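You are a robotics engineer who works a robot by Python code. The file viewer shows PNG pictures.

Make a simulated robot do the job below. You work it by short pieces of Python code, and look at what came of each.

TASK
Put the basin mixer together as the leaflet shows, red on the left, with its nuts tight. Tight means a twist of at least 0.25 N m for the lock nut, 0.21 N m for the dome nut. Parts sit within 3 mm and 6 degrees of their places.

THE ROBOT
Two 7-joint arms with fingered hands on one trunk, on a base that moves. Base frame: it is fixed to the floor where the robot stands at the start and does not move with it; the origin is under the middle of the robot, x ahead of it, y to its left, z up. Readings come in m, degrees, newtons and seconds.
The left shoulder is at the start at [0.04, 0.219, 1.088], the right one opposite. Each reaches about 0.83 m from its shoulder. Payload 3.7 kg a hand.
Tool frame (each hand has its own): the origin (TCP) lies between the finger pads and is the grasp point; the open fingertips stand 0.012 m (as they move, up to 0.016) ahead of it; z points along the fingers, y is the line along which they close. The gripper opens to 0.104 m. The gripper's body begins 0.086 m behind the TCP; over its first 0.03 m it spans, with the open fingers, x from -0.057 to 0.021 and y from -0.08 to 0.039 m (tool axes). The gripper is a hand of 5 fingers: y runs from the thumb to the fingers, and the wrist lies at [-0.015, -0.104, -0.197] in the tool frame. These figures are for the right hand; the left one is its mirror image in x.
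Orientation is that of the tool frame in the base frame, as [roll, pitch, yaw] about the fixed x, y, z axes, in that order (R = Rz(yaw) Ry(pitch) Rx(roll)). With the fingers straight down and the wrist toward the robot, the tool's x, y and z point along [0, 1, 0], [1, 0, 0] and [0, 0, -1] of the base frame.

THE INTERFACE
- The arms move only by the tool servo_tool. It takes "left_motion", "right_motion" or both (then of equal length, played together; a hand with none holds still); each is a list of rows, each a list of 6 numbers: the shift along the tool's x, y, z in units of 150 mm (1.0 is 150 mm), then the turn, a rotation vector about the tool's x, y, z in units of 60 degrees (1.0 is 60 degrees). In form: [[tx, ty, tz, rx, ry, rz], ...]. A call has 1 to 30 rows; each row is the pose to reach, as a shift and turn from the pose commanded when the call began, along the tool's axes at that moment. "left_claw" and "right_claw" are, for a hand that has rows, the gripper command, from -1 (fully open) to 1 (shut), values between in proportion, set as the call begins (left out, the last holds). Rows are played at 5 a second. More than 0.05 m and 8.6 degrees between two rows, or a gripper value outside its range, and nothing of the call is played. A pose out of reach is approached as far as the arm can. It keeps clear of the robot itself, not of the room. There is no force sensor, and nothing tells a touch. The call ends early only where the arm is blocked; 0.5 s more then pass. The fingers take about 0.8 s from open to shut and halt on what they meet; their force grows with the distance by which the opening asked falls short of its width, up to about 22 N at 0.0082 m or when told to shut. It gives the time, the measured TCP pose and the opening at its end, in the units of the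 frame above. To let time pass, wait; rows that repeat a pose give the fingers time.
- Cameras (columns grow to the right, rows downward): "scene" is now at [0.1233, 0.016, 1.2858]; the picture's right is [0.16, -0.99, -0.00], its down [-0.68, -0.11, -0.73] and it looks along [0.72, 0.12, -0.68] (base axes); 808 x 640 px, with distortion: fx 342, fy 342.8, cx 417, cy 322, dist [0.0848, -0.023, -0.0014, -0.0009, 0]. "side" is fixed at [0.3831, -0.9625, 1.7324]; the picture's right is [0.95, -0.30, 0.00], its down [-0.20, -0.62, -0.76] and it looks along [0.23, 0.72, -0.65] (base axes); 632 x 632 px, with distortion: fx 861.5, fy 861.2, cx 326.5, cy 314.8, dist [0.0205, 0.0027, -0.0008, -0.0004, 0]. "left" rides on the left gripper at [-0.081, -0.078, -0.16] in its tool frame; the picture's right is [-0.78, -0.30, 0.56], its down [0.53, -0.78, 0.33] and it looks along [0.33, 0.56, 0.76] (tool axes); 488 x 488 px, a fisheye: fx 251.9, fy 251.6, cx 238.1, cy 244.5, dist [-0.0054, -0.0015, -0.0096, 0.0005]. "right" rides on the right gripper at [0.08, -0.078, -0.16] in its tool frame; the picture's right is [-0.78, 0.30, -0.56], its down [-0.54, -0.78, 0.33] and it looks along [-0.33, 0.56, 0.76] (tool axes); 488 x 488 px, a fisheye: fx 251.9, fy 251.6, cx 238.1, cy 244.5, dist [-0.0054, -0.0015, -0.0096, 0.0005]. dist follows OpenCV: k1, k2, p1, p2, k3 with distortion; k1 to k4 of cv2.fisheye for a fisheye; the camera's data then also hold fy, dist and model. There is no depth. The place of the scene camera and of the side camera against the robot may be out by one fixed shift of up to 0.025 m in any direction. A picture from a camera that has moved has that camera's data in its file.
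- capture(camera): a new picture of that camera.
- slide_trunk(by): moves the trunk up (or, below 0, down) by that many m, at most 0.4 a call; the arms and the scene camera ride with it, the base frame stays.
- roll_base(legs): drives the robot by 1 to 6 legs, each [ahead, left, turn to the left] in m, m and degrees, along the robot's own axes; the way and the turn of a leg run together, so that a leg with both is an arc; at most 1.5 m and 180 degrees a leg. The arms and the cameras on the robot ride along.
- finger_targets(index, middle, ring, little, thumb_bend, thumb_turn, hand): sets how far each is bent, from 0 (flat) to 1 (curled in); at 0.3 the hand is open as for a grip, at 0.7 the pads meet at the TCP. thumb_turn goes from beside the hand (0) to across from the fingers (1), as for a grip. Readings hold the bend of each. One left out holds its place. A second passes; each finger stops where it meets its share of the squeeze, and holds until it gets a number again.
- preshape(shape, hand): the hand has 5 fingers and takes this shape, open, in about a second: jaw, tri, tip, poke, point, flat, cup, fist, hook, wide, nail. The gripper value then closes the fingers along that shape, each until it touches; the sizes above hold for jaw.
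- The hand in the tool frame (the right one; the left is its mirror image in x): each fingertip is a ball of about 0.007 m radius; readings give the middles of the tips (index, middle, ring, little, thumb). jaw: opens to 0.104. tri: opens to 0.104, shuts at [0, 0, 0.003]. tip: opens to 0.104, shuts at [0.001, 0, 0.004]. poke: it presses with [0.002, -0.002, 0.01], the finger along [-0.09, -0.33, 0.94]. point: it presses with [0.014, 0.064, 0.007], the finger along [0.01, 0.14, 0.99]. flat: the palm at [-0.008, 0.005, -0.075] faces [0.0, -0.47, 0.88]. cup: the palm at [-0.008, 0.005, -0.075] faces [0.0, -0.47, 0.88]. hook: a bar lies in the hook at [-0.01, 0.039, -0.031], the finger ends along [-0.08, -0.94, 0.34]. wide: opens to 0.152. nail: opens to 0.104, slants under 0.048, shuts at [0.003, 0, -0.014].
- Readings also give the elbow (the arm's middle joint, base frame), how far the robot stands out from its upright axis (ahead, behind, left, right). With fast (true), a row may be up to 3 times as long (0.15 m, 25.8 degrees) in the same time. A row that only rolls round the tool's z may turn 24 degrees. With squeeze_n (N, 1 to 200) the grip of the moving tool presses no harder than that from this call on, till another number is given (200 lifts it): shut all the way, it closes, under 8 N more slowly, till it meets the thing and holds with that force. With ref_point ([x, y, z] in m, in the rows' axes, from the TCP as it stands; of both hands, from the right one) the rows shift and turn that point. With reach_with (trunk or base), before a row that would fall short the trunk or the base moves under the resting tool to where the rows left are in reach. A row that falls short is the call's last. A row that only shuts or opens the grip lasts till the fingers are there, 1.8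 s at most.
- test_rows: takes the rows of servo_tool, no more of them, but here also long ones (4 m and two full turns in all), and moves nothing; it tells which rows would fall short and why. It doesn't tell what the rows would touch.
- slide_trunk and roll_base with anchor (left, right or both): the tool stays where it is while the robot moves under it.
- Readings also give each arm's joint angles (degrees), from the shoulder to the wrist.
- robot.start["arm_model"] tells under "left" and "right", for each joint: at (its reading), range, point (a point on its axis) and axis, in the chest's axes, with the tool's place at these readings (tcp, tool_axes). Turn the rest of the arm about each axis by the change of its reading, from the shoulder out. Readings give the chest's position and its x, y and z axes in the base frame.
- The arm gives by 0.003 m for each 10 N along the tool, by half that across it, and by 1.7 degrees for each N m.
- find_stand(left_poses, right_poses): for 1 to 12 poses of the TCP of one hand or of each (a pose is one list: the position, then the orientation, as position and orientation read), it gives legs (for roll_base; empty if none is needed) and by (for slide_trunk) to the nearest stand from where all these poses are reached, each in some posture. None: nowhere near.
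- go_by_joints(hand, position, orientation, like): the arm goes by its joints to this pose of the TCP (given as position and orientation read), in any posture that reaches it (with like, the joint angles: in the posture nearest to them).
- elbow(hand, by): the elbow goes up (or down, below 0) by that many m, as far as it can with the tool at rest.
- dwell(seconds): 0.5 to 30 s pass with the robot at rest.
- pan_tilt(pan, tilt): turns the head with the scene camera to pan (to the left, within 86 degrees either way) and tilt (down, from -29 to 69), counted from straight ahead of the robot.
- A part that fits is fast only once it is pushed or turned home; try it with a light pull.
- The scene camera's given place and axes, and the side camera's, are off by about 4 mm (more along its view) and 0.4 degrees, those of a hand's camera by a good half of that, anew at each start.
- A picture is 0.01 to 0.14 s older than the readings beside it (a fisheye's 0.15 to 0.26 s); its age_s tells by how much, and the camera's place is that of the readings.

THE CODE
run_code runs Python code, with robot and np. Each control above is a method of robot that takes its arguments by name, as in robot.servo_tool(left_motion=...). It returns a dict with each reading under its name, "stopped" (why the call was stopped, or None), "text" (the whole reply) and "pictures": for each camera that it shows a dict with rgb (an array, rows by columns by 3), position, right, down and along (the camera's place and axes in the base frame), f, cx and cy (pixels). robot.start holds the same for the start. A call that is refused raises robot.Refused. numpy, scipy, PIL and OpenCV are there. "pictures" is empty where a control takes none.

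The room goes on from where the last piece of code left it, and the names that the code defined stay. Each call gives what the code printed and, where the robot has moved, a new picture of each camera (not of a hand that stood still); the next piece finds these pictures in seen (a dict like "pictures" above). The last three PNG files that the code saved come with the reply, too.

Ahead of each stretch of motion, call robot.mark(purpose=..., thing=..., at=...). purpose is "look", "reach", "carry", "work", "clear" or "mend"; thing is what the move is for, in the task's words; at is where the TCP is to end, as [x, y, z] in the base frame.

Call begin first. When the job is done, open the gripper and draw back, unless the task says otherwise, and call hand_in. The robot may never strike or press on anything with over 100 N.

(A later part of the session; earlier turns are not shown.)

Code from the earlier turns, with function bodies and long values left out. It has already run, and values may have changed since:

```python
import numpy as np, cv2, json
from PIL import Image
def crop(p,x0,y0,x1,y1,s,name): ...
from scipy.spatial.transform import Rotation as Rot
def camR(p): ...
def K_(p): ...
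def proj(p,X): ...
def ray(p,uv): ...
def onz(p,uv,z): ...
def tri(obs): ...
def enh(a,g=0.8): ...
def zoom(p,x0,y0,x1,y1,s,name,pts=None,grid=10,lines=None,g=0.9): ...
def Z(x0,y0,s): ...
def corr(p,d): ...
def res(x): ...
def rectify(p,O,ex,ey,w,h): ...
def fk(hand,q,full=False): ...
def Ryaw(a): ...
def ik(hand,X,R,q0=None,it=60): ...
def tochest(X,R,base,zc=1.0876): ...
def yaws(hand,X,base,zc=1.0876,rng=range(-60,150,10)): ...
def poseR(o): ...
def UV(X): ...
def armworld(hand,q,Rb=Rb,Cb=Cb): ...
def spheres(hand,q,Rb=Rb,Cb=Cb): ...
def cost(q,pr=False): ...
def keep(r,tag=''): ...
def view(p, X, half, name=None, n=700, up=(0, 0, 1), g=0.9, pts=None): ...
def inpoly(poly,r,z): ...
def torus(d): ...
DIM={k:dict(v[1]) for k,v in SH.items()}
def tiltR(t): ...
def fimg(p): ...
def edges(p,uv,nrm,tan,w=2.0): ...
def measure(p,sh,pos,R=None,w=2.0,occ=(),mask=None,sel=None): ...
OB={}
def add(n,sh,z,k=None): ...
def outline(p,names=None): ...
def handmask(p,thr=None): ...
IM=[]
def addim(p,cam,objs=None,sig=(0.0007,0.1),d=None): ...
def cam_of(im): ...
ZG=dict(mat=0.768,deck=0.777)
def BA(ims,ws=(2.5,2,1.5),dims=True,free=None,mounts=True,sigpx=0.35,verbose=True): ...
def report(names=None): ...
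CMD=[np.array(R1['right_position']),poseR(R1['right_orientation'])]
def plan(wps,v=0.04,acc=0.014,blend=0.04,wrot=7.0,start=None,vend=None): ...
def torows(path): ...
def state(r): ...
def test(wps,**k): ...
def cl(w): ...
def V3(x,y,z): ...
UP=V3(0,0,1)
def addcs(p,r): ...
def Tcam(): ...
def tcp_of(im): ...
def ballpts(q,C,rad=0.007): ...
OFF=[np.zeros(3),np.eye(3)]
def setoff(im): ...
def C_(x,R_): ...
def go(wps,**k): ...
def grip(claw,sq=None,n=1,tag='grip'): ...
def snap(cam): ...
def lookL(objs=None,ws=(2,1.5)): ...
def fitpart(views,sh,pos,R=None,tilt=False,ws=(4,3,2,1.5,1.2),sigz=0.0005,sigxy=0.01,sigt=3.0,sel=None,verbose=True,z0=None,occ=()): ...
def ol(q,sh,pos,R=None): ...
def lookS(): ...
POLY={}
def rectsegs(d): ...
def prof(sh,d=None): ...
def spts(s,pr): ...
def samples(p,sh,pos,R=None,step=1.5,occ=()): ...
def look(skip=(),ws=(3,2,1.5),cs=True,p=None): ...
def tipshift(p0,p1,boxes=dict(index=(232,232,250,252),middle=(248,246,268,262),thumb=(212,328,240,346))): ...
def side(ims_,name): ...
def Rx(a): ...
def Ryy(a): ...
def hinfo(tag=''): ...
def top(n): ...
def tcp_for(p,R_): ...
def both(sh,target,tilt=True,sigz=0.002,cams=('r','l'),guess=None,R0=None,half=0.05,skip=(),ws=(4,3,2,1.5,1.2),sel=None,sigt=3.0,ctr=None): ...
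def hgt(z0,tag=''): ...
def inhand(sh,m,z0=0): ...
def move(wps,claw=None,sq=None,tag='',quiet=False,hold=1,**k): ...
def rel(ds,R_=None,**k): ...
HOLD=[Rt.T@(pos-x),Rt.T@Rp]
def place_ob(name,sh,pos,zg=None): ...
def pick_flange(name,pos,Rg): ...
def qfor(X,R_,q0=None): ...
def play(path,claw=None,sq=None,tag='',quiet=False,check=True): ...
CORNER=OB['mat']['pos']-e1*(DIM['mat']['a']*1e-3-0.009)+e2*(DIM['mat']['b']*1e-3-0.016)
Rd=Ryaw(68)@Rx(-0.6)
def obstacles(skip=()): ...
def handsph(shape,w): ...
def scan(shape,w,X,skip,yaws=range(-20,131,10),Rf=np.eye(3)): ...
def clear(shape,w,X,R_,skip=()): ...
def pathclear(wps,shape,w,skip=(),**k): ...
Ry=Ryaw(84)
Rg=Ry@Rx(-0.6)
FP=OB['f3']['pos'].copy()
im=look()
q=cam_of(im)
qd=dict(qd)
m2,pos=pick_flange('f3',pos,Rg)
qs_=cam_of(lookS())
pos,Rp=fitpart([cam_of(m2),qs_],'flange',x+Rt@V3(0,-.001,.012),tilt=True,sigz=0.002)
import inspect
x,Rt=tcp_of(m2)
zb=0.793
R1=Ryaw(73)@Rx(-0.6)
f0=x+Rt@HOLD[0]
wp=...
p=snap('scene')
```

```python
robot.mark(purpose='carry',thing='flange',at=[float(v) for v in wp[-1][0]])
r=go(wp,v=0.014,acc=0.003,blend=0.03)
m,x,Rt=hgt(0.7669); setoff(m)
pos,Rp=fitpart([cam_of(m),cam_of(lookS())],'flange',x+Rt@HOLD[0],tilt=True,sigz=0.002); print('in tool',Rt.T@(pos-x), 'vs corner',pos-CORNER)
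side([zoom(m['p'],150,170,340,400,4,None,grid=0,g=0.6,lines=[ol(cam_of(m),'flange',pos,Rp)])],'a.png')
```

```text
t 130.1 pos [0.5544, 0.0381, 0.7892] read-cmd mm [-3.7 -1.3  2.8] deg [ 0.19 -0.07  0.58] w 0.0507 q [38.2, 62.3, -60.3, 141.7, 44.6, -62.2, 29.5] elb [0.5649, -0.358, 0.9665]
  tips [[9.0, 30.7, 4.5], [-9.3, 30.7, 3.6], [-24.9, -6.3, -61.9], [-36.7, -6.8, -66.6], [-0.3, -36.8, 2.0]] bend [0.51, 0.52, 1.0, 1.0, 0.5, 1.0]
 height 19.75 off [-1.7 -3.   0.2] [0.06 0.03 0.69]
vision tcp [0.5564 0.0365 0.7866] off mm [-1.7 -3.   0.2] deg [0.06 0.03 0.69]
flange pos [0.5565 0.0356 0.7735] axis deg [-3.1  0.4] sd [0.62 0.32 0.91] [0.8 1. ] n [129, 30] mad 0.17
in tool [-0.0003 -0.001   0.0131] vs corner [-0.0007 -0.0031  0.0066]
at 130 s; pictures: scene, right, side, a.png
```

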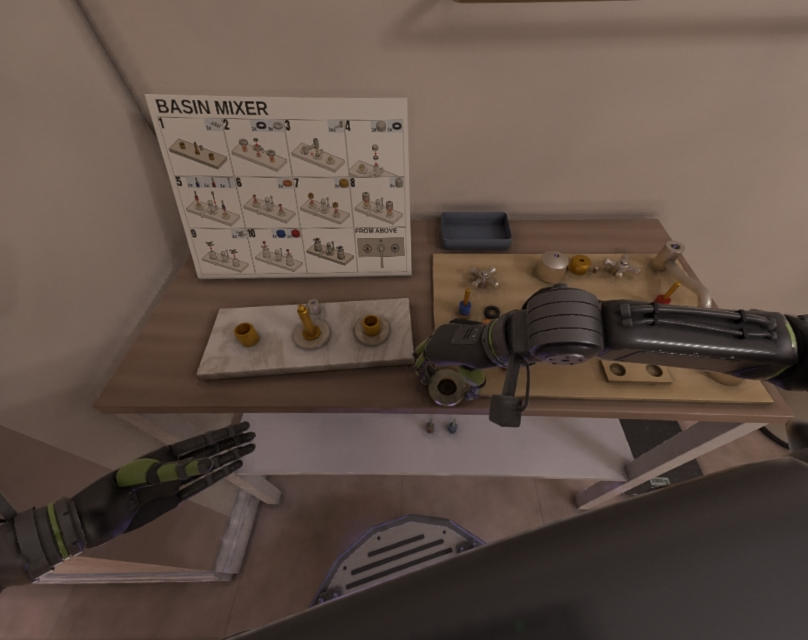

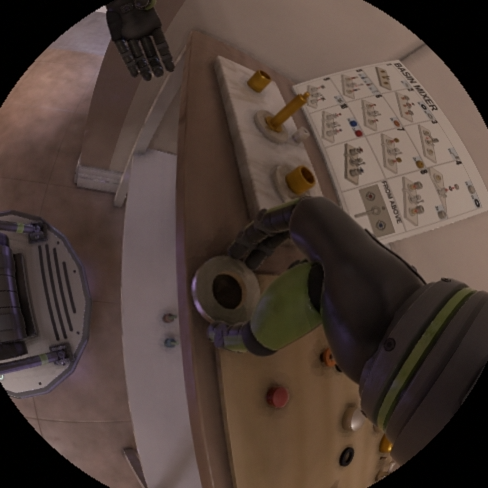

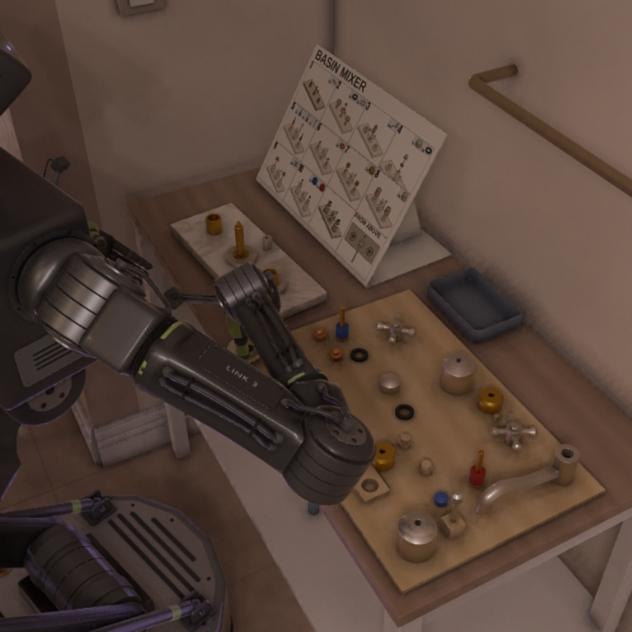

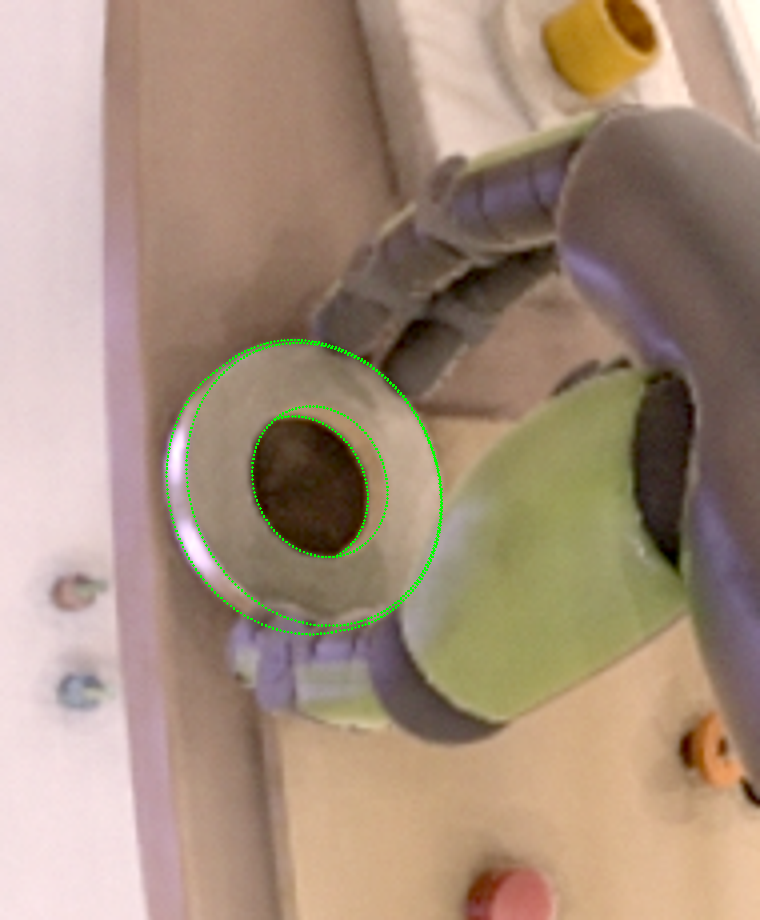

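```python
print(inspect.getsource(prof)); 
d=DIM['mat']; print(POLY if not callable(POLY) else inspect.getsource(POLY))
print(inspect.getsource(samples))
q=cam_of(m)
zoom(q,190,230,300,370,7,'a.png',pts=[proj(q,CORNER)],lines=[ol(q,'mat',OB['mat']['pos'])],g=0.6)
```

```text
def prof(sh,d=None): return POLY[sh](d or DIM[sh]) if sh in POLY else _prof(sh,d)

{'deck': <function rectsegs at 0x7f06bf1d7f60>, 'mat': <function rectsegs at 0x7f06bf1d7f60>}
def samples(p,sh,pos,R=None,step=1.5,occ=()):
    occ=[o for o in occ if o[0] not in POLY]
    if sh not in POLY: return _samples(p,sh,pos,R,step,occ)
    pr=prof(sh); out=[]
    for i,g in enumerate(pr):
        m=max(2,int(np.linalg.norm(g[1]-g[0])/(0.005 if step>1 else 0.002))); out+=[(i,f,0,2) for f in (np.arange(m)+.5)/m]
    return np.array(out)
at 130 s; pictures: a.png
```

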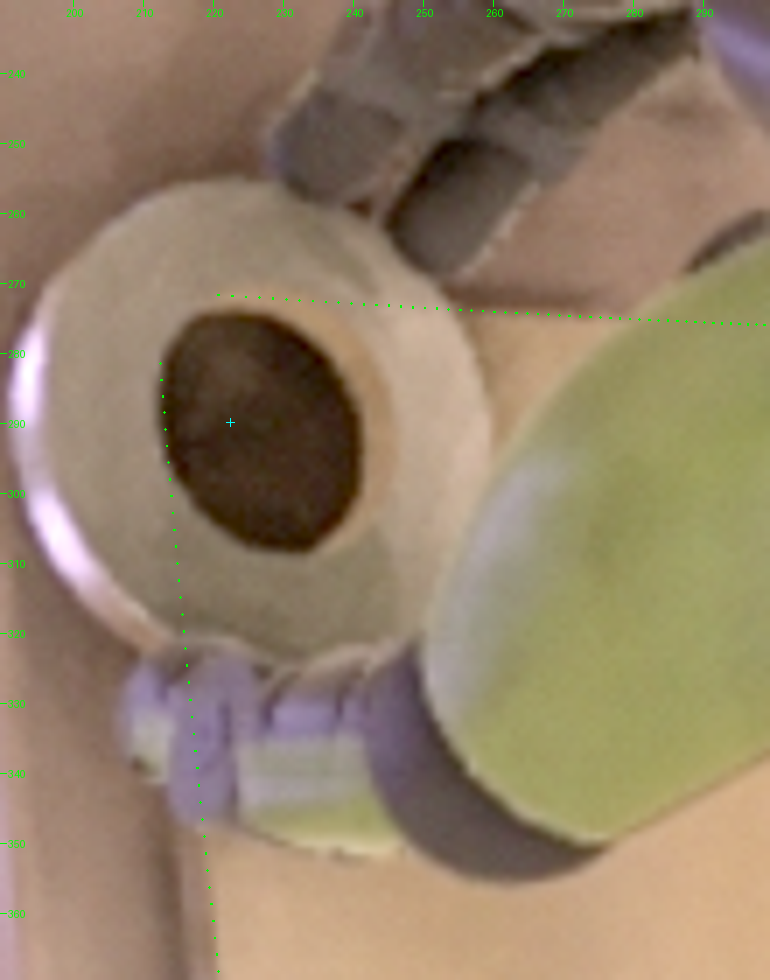

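```python
HOLD[0]=V3(-0.0003,-0.001,0.0128)
robot.mark(purpose='reach',thing='flange',at=[float(v) for v in CORNER+UP*0.0065])
t0=tcp_for(CORNER+UP*0.003,R1); t1=tcp_for(CORNER+UP*0.0003,R1)
r=go([(t0,R1),(t1,R1)],v=0.005,acc=0.003,vend=0.002,blend=0.003,quiet=True)
m,x,Rt=hgt(0.7669)
p0=CMD[0].copy()
r=play([(p0-UP*0.001,CMD[1])],quiet=True)
r=play([(p0-UP*d,CMD[1]) for d in (0.001,0.002,0.0035,0.005,0.0056,0.0056)],claw=cl(0.061))
m,x,Rt=hgt(0.7669)
pos,Rp=fitpart([cam_of(m),cam_of(lookS())],'flange',CORNER,tilt=True,sigz=0.0007); print('in tool',Rt.T@(pos-x), 'vs corner',pos-CORNER)
side([zoom(m['p'],150,170,340,400,4,None,grid=0,g=0.6,lines=[ol(cam_of(m),'flange',pos,Rp)])],'a.png')
```

```text
height 14.18 off [-2.  -1.9  1.3] [ 0.12 -0.19  0.31]
t 133.6 pos [0.5559, 0.0398, 0.7762] read-cmd mm [-3.  -2.7  2. ] deg [ 0.19 -0.22  0.19] w 0.0616 q [36.6, 61.4, -61.1, 140.5, 42.0, -61.4, 29.8] elb [0.5642, -0.3554, 0.9562]
  tips [[9.2, 37.4, 3.9], [-8.9, 38.3, 4.2], [-24.4, -6.4, -55.7], [-37.4, -8.6, -62.4], [0.4, -39.2, 2.7]] bend [0.46, 0.47, 0.95, 0.97, 0.47, 1.0]
 height 8.45 off [-2.1 -1.9  1.2] [ 0.15 -0.17  0.32]
flange pos [0.5555 0.0396 0.7671] axis deg [-0.4 -0. ] sd [0.3  0.18 0.46] [0.6 0.4] n [190, 65] mad 0.17
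in tool [ 0.001  -0.0015  0.0083] vs corner [-0.0018  0.0009  0.0002]
at 134 s; pictures: scene, right, side, a.png
```

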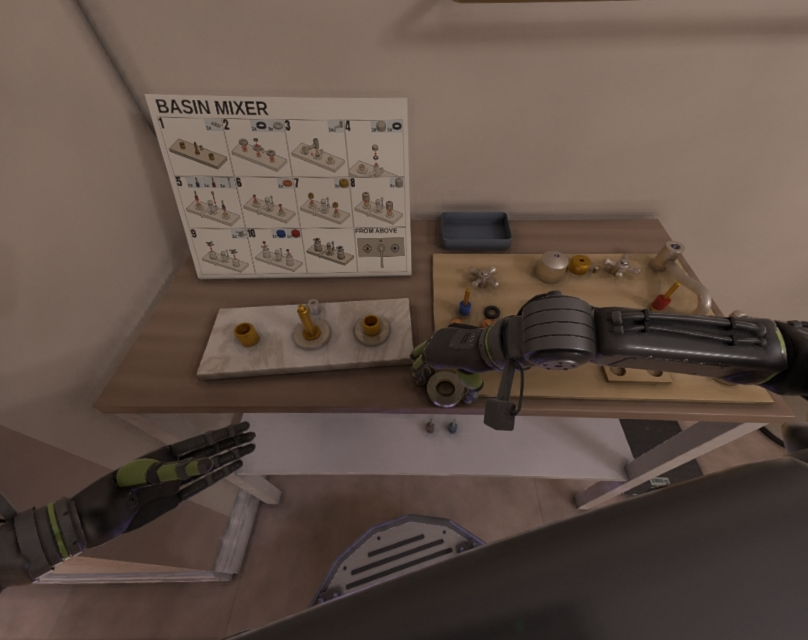

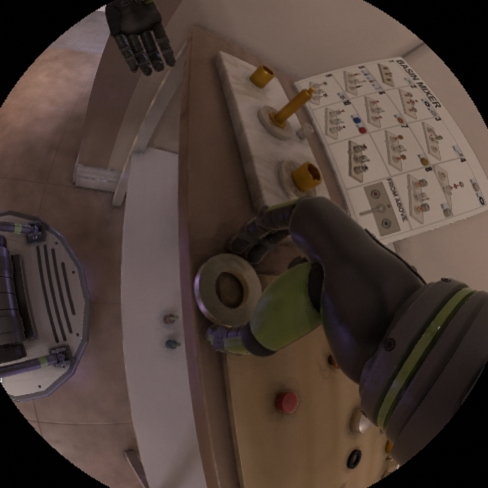

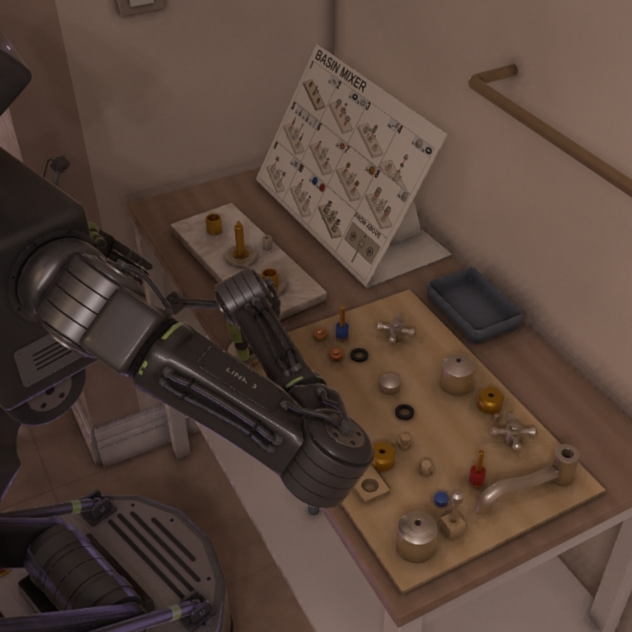

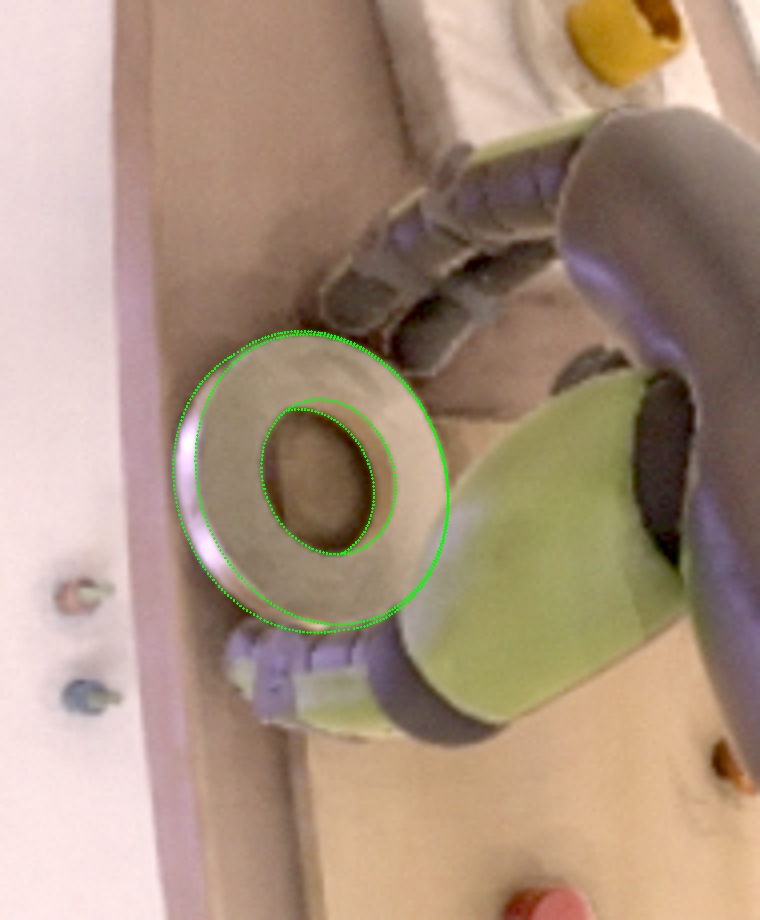

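```python
p0=CMD[0].copy()
r=play([(p0-UP*0.0014,CMD[1])],quiet=True)
r=grip(cl(0.044),7,n=2)
robot.mark(purpose='carry',thing='flange',at=[float(v) for v in top('vL')+UP*0.016])
r=rel([UP*0.012],v=0.006,acc=0.003)
m,x,Rt=hgt(0.7669); setoff(m)
pos,Rp=fitpart([cam_of(m),cam_of(lookS())],'flange',x+Rt@V3(0.001,-0.0015,0.007),tilt=True,sigz=0.002); print('in tool',Rt.T@(pos-x))
side([zoom(m['p'],150,170,340,400,4,None,grid=0,g=0.6,lines=[ol(cam_of(m),'flange',pos,Rp)])],'a.png')
```

```text
t 135.3 pos [0.5566, 0.0417, 0.7754] read-cmd mm [-2.3 -0.8  2.6] deg [ 0.19 -0.22  0.19] w 0.0513 q [36.4, 61.2, -61.3, 140.2, 41.6, -61.2, 29.8] elb [0.5643, -0.3572, 0.9543]
  tips [[8.3, 32.1, 4.4], [-8.5, 32.3, 4.1], [-23.5, -6.7, -58.8], [-35.9, -6.6, -65.4], [-0.3, -34.7, 2.9]] bend [0.5, 0.51, 0.97, 0.99, 0.5, 1.0]
t 136.5 pos [0.5562, 0.0427, 0.7878] read-cmd mm [-2.7  0.2  3. ] deg [ 0.19 -0.22  0.19] w 0.051 q [38.0, 61.3, -60.3, 141.4, 43.8, -62.9, 30.1] elb [0.5668, -0.3539, 0.9586]
  tips [[8.3, 32.1, 4.4], [-8.5, 32.3, 4.1], [-25.3, -3.7, -65.3], [-36.6, -4.9, -70.5], [-0.3, -34.7, 2.9]] bend [0.5, 0.51, 1.0, 1.0, 0.5, 1.0]
 height 16.82 off [-2.1 -1.2 -1.1] [ 0.17 -0.18  0.36]
vision tcp [0.5568 0.0413 0.7837] off mm [-2.1 -1.2 -1.1] deg [ 0.17 -0.18  0.36]
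flange pos [0.5581 0.0425 0.7745] axis deg [-5.7  0.9] sd [0.36 0.24 0.58] [0.6 0.5] n [244, 39] mad 0.3
in tool [-0.0009  0.0013  0.0092]
at 137 s; pictures: scene, right, side, a.png
```

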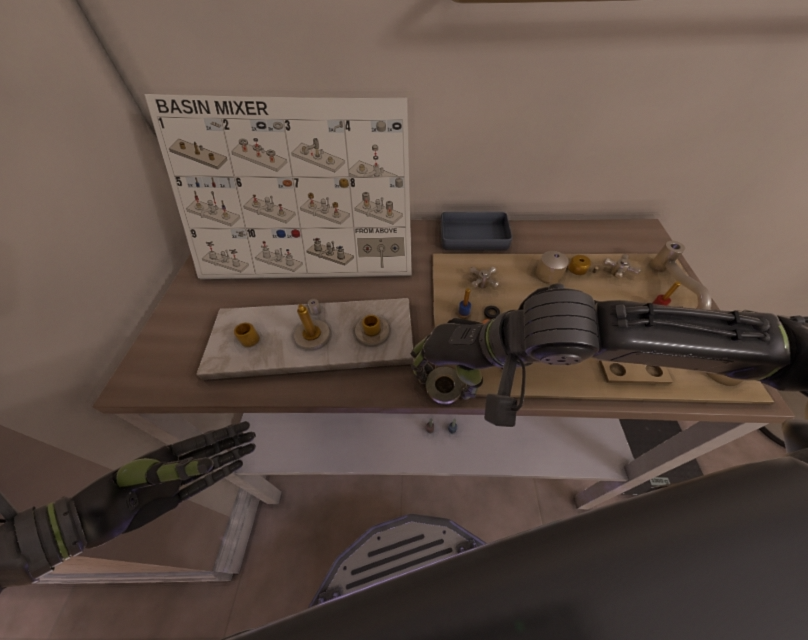

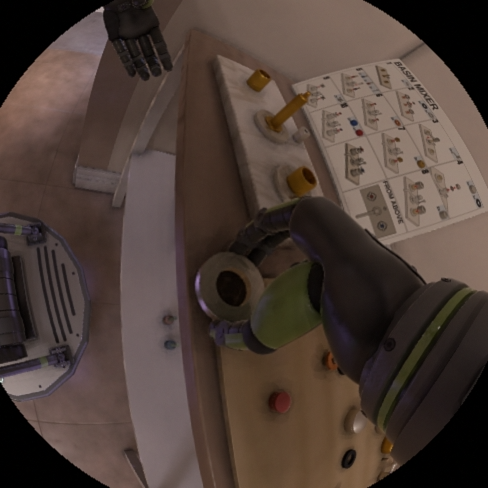

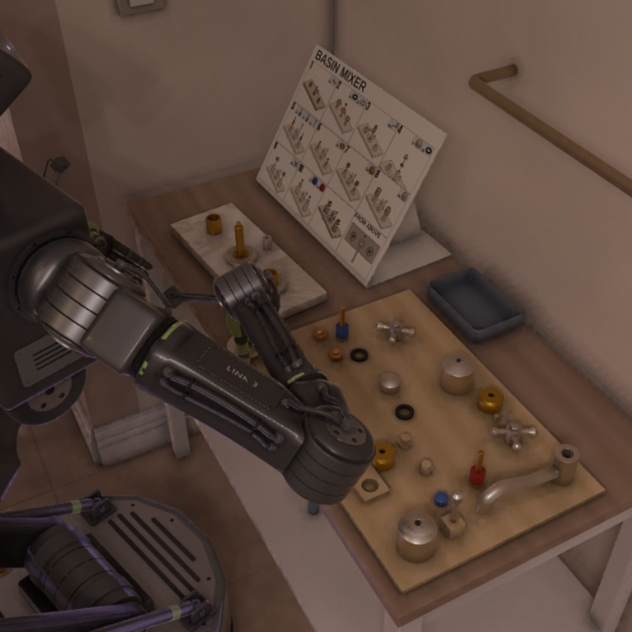

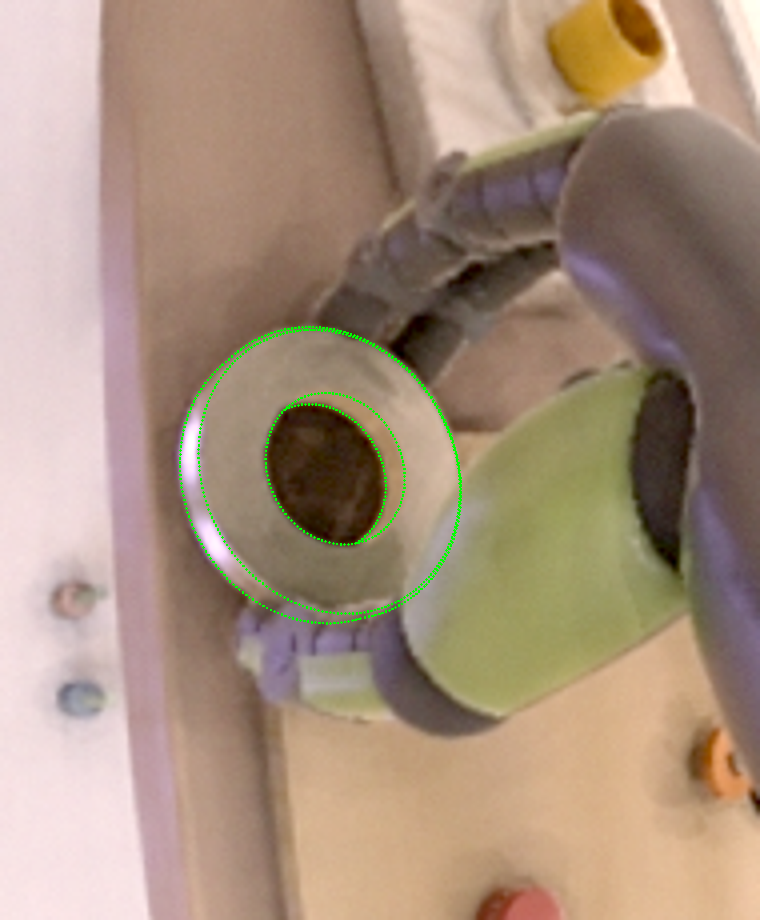

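```python
HOLD[:]=[V3(-0.0005,0.001,0.008),Rt.T@Rp]
R2=Ryaw(70)@Rx(-0.6)
T=top('vL')
wp=[(V3(0.558,0.06,0.822),R1),(V3(0.556,0.16,0.84),R1),(V3(0.550,0.28,0.842),R2),(V3(0.566,0.36,0.84),R2),(tcp_for(T+UP*0.010,R2),R2)]
pathclear(wp,'tri',0.06)
test([C_(*w_) for w_ in wp],v=0.02,acc=0.004)
path=plan([C_(*w_) for w_ in wp],v=0.008,acc=0.008); print(min(np.linalg.norm(p[:2]+OFF[0][:2]-OB['post']['pos'][:2]) for p,_ in path))
```

```text
path clearance (12.8, 'post') at [0.554  0.2426 0.8424] 27 46
23 rows: every row is in reach
right fingertips at the last pose, as now bent (base frame): [[0.574, 0.41, 0.827], [0.591, 0.404, 0.827], [0.593, 0.363, 0.896], [0.604, 0.359, 0.902], [0.559, 0.344, 0.827]]
0.051621978483386434
at 137 s; pictures: scene, side
```

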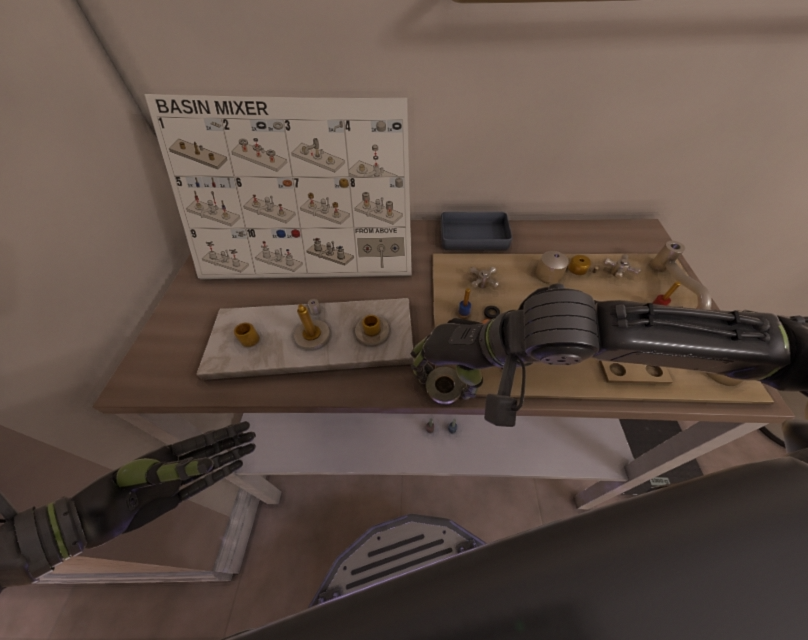

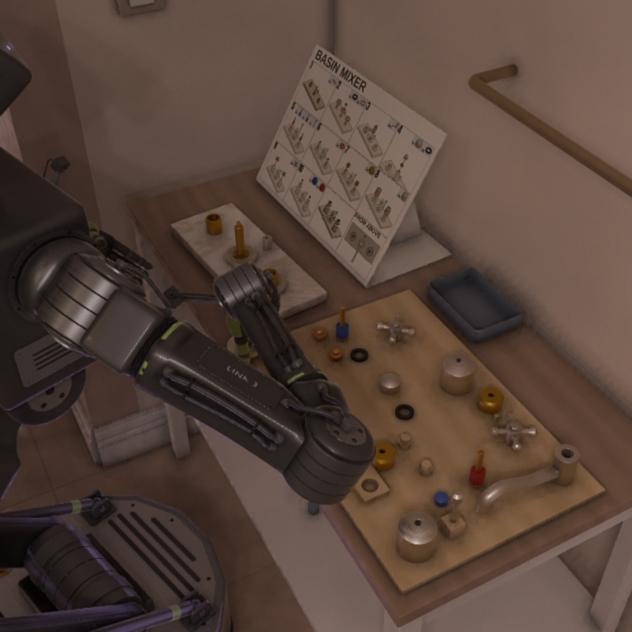

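```python
r=go(wp,v=0.02,acc=0.004)
pos,Rp,x,Rt,V=both('flange',T)
```

```text
t 142.1 pos [0.5714, 0.3753, 0.8299] read-cmd mm [-5.  -2.   1.7] deg [ 0.11 -0.05  0.16] w 0.0505 q [63.8, -1.3, -67.8, 83.1, 40.4, -74.7, 31.5] elb [0.5895, -0.0116, 0.9555]
  tips [[8.3, 32.1, 4.4], [-8.5, 32.3, 4.1], [-25.3, -3.7, -65.3], [-36.6, -4.9, -70.5], [-0.3, -34.7, 2.9]] bend [0.5, 0.51, 1.0, 1.0, 0.5, 1.0]
vision tcp [0.5715 0.3766 0.8288] off mm [-4.9 -0.7  0.6] deg [ 0.02 -0.27  0.39]
flange pos [0.571  0.3764 0.8232] axis deg [-4.1  2. ] sd [0.16 0.1  0.1 ] [0.3 0.2] n [147, 176] mad 0.24
in tool [ 0.5 -0.4  5.6] part-target mm [-4.23 -0.54 14.07]
at 142 s; pictures: scene, right, side, a.png
```

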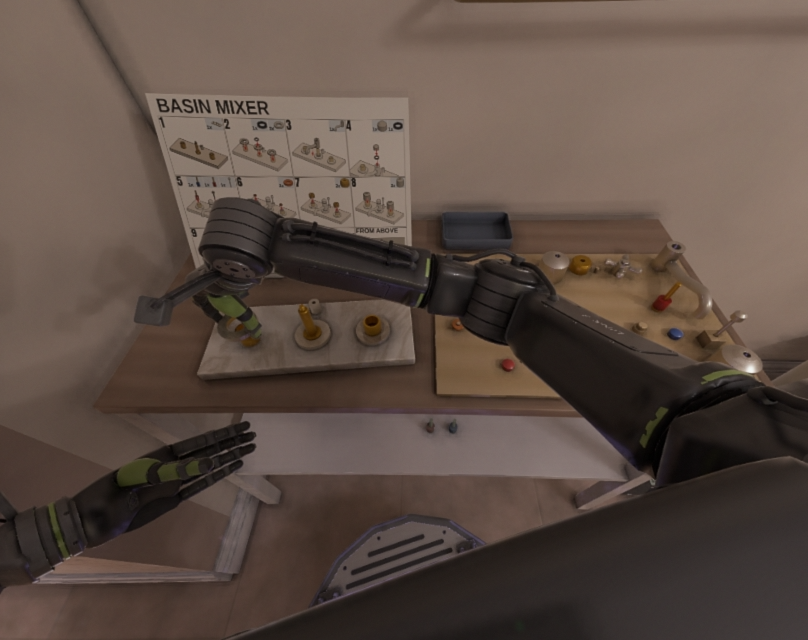

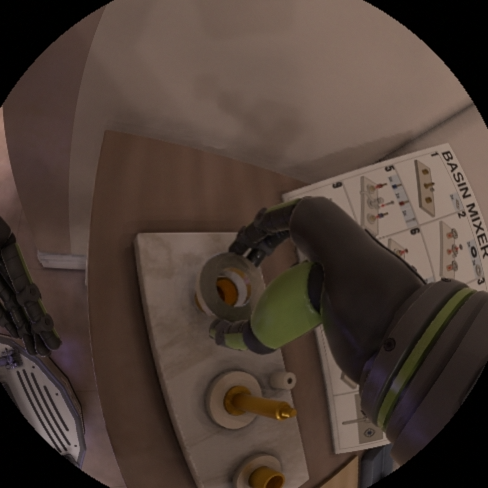

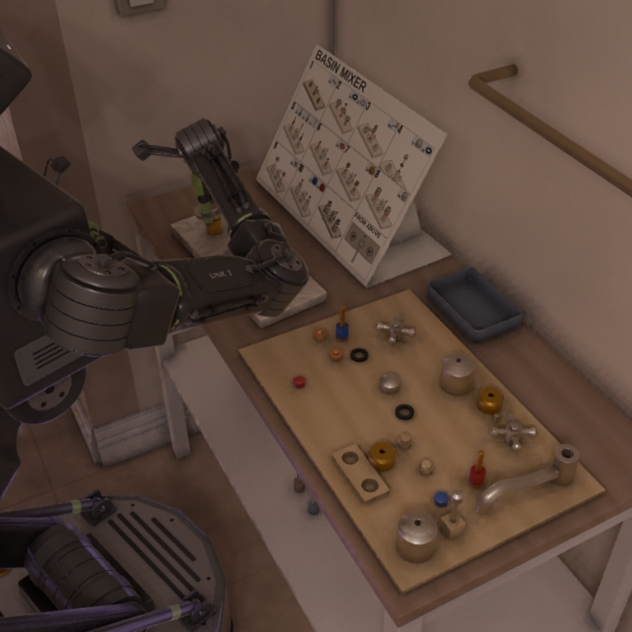

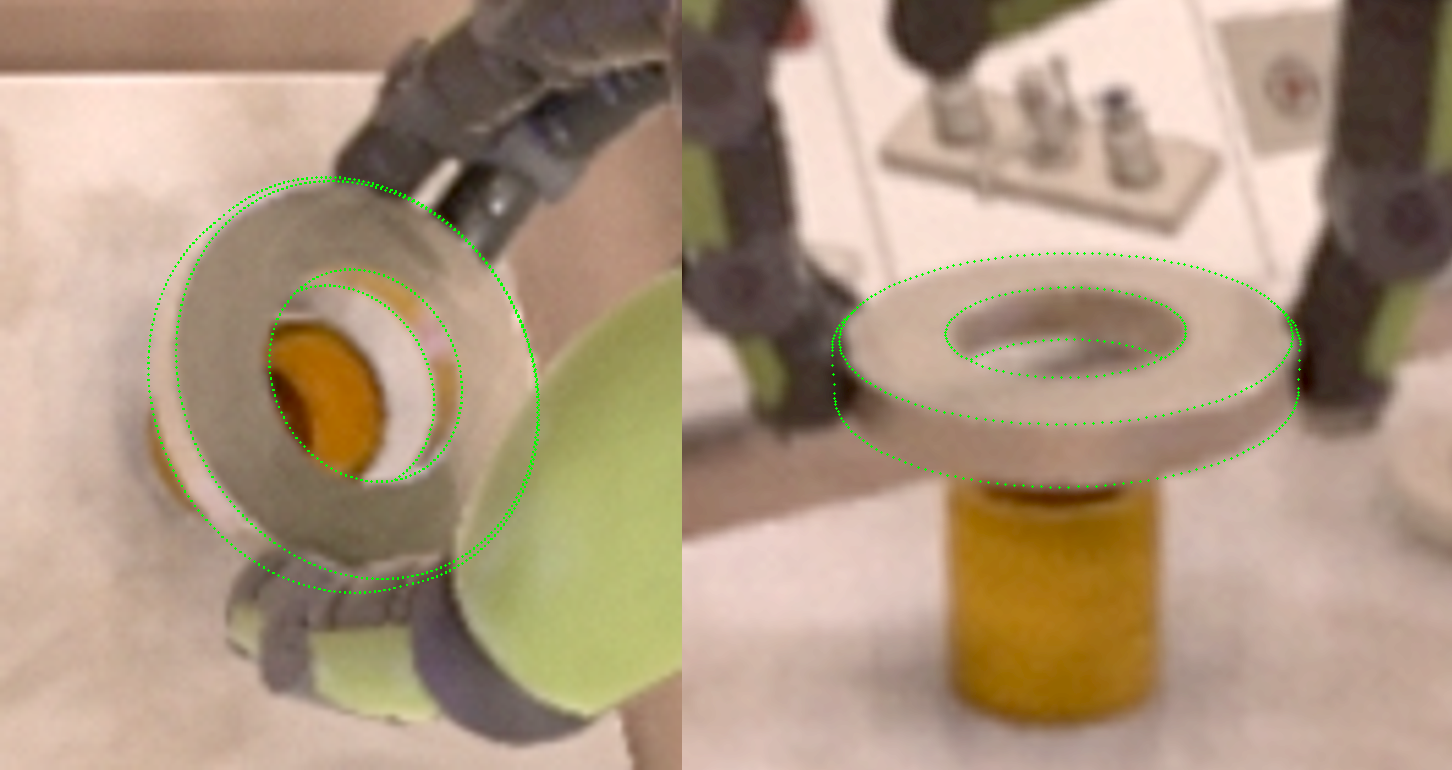

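```python
HOLD[:]=[Rt.T@(pos-x),Rt.T@Rp]
def level(Rp,Rt,f=1.0):
    a=Rp[:,2]; ax=np.cross(a,UP); s=np.linalg.norm(ax)
    return Rot.from_rotvec(ax/max(s,1e-9)*np.arcsin(s)*f).as_matrix()@Rt
R3=level(Rp,Rt,0.8)
r=go([(tcp_for(T+UP*0.007,R3),R3),(tcp_for(T+UP*0.003,R3),R3)],v=0.005,acc=0.003,vend=0.002,blend=0.003,quiet=True)
pos,Rp,x,Rt,V=both('flange',T)
```

```text
vision tcp [0.576 0.377 0.819] off mm [-5.  -0.7  1.9] deg [ 0.18 -0.3   0.45]
flange pos [0.5745 0.3773 0.8132] axis deg [ 1.9 -1.1] sd [0.15 0.11 0.12] [0.3 0.2] n [156, 160] mad 0.26
in tool [ 1.1 -0.3  5.9] part-target mm [-0.67  0.31  3.99]
at 144 s; pictures: scene, right, side, a.png
```

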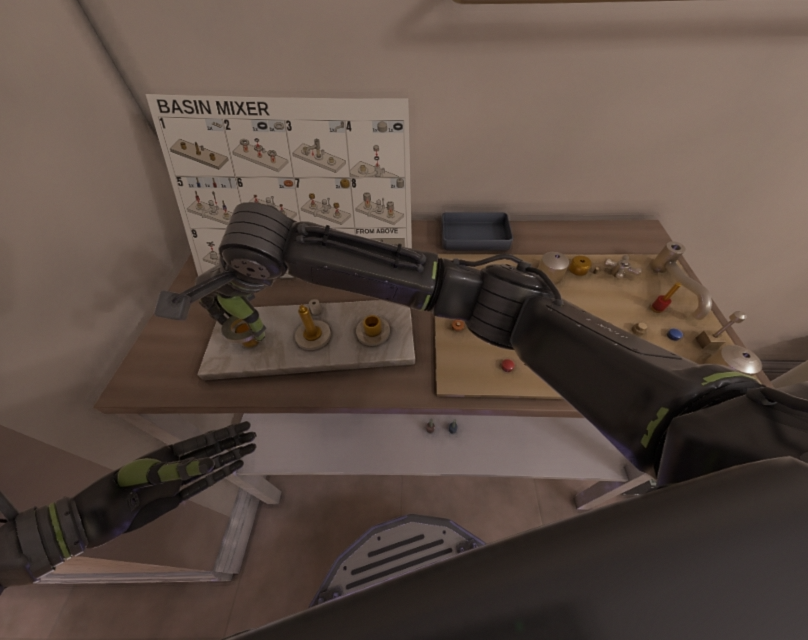

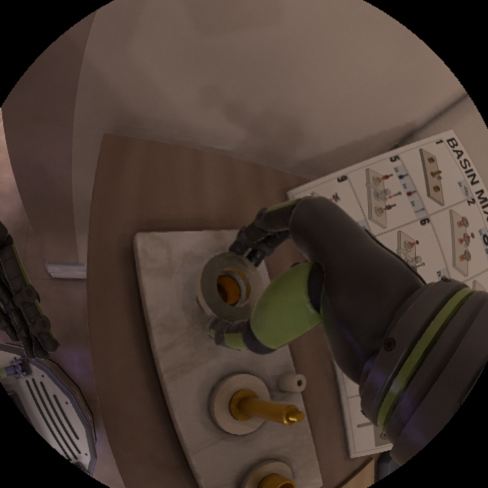

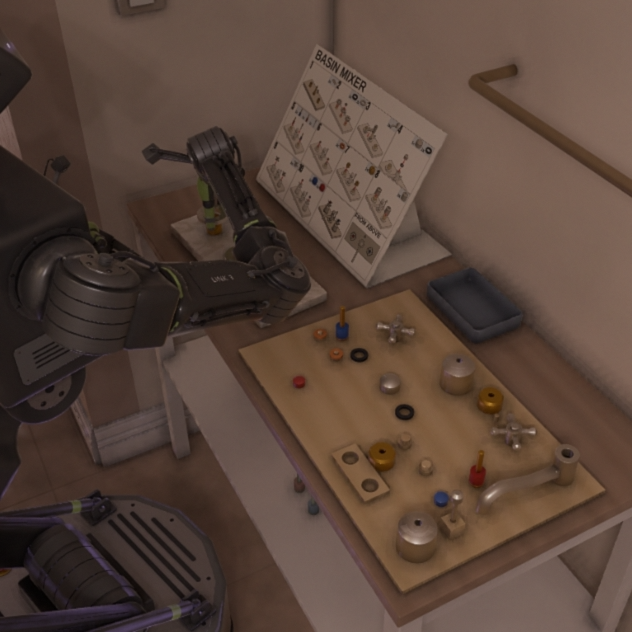

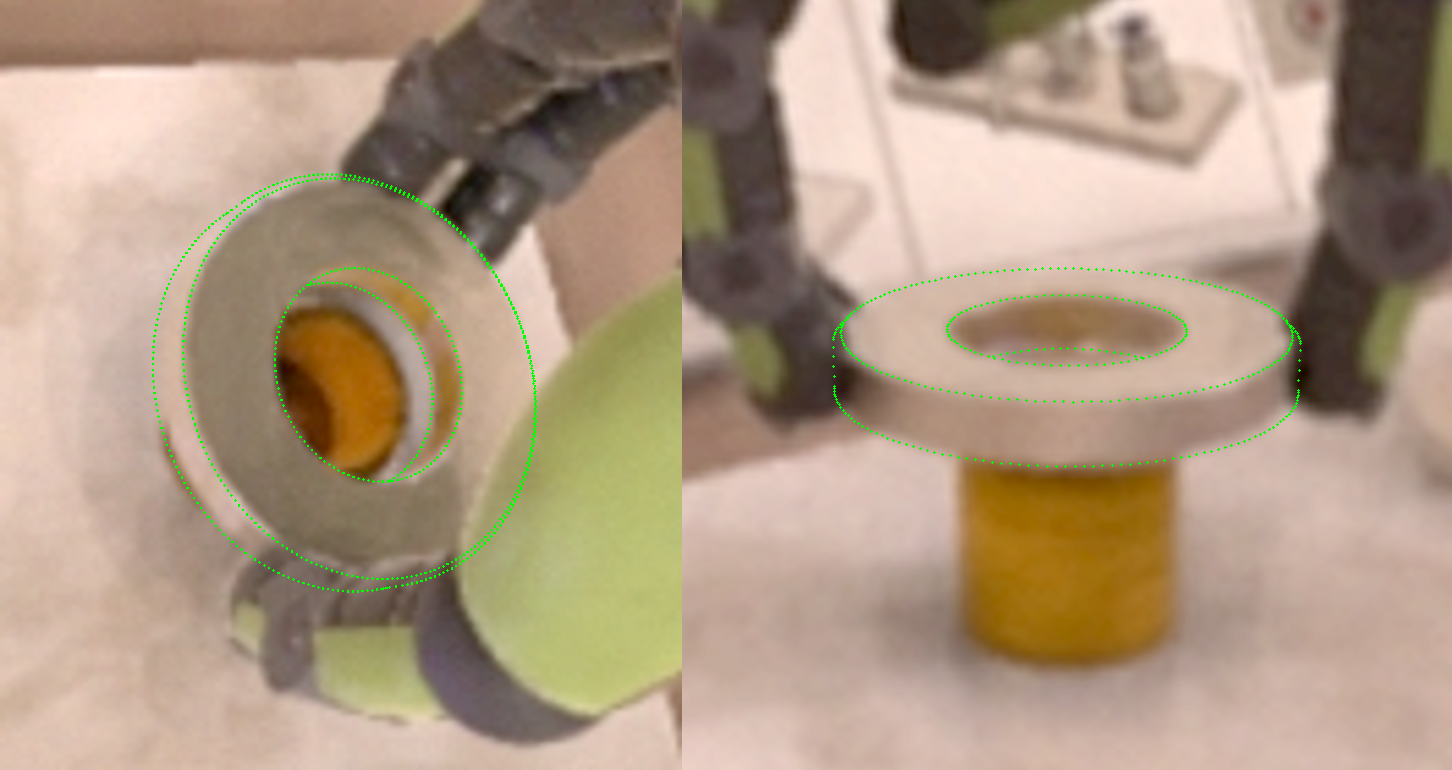

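```python
HOLD[:]=[Rt.T@(pos-x),Rt.T@Rp]
c=V3(0.0006,-0.0002,0)
r=rel([c-UP*0.002,c-UP*0.011],v=0.004,acc=0.002,blend=0.002,quiet=True)
pos,Rp,x,Rt,V=both('flange',T)
```

```text
vision tcp [0.5767 0.3767 0.808 ] off mm [-4.8 -0.8  1.9] deg [ 0.19 -0.21  0.3 ]
flange pos [0.5751 0.3768 0.8022] axis deg [ 2.  -0.4] sd [0.14 0.11 0.13] [0.4 0.2] n [135, 127] mad 0.2
in tool [ 1.2 -0.6  5.8] part-target mm [-0.06 -0.19 -6.93]
at 145 s; pictures: scene, right, side, a.png
```

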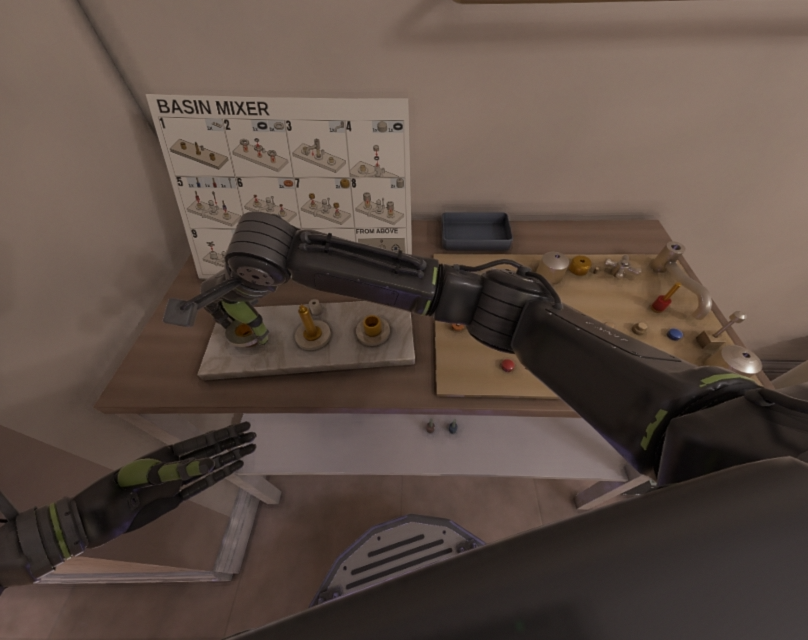

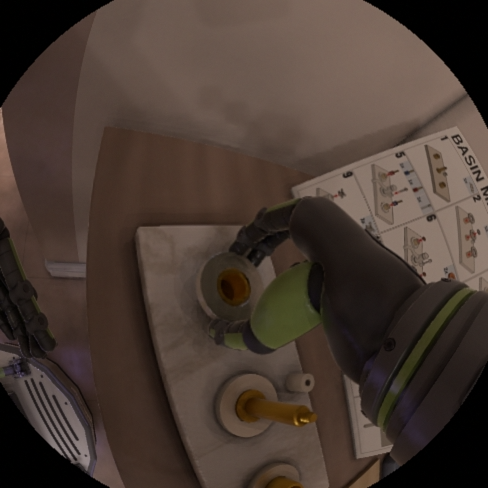

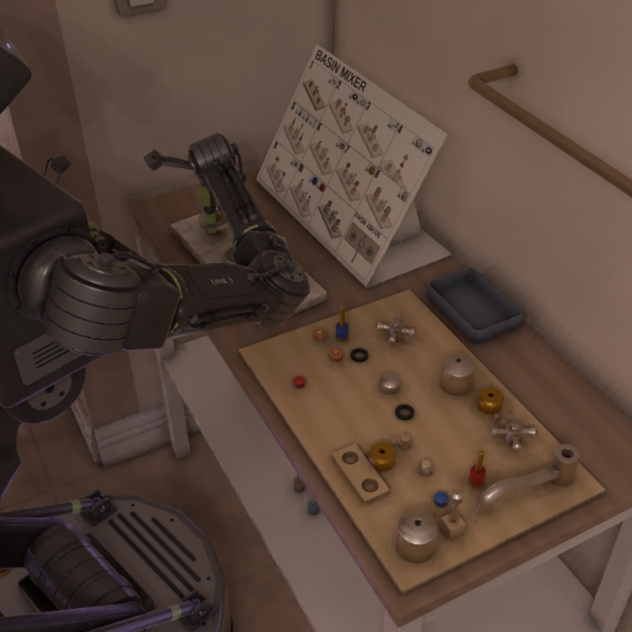

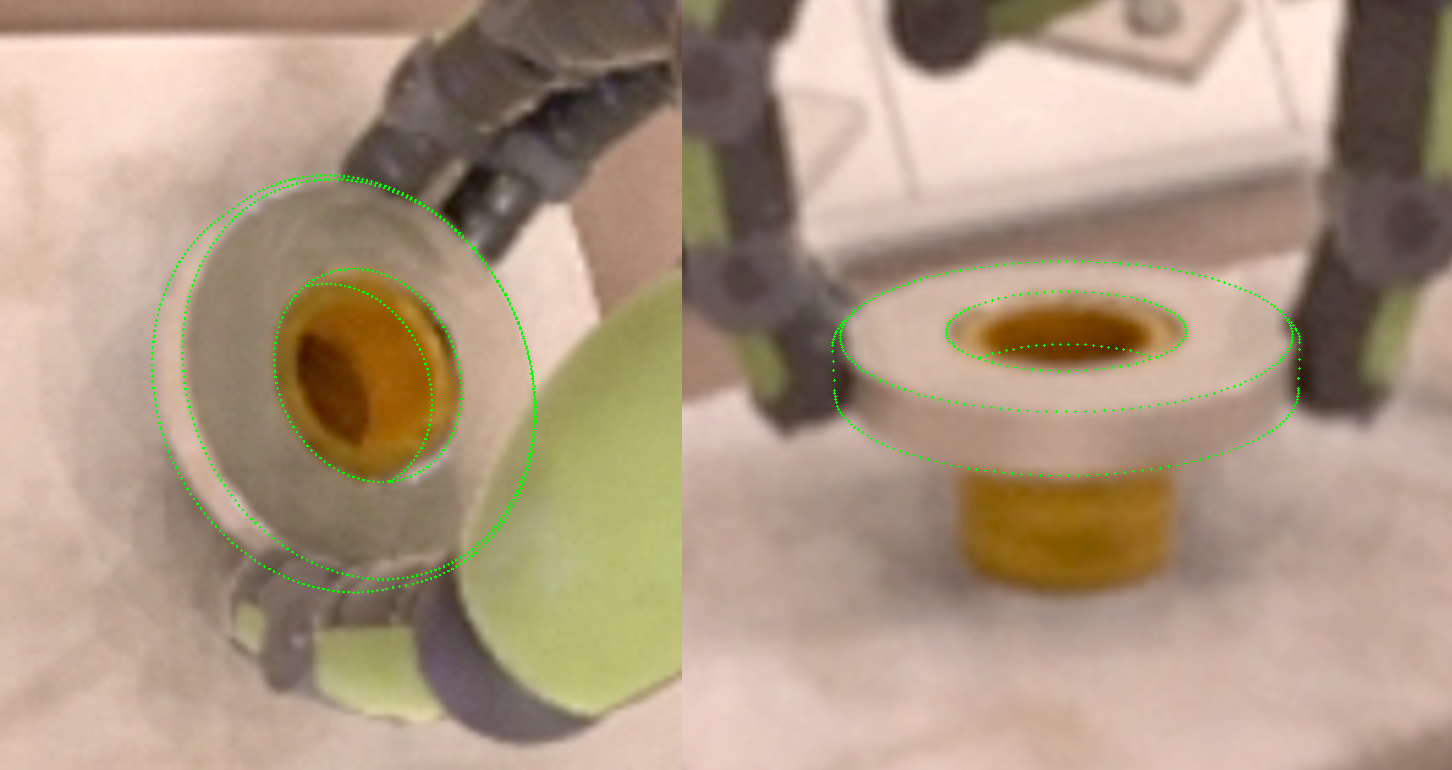

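```python
r=rel([-UP*(x[2]-(ZG['deck']+0.0128))],v=0.006,acc=0.003,vend=0.002,quiet=True)
robot.mark(purpose='clear',thing='flange',at=[float(v) for v in OB['vL']['pos']+UP*0.0128])
r=grip(cl(0.064),n=2)
pos,Rp,x,Rt,V=both('flange',OB['vL']['pos'],guess=OB['vL']['pos'],R0=np.eye(3))
place_ob('fL','flange',OB['vL']['pos'],'deck')
```

```text
t 147.8 pos [0.5769, 0.3767, 0.792] read-cmd mm [-4.7 -0.8  2.5] deg [ 0.22 -0.16  0.14] w 0.065 q [59.7, 0.3, -68.5, 80.1, 40.8, -67.4, 29.8] elb [0.5853, -0.0256, 0.9338]
  tips [[8.5, 39.7, 3.9], [-8.6, 40.1, 4.0], [-24.9, -7.0, -55.0], [-36.1, -8.2, -62.2], [-0.2, -39.6, 3.1]] bend [0.45, 0.45, 0.96, 0.97, 0.45, 0.99]
vision tcp [0.5797 0.3762 0.7906] off mm [-1.8 -1.3  1.1] deg [0.61 0.09 0.06]
flange pos [0.5751 0.3774 0.7793] axis deg [ 1.  -2.2] sd [0.33 0.21 0.33] [0.8 0.5] n [78, 64] mad 0.35
in tool [ 4.  -0.7 11.5] part-target mm [-0.08  0.44  0.76]
at 148 s; pictures: scene, right, side, a.png
```

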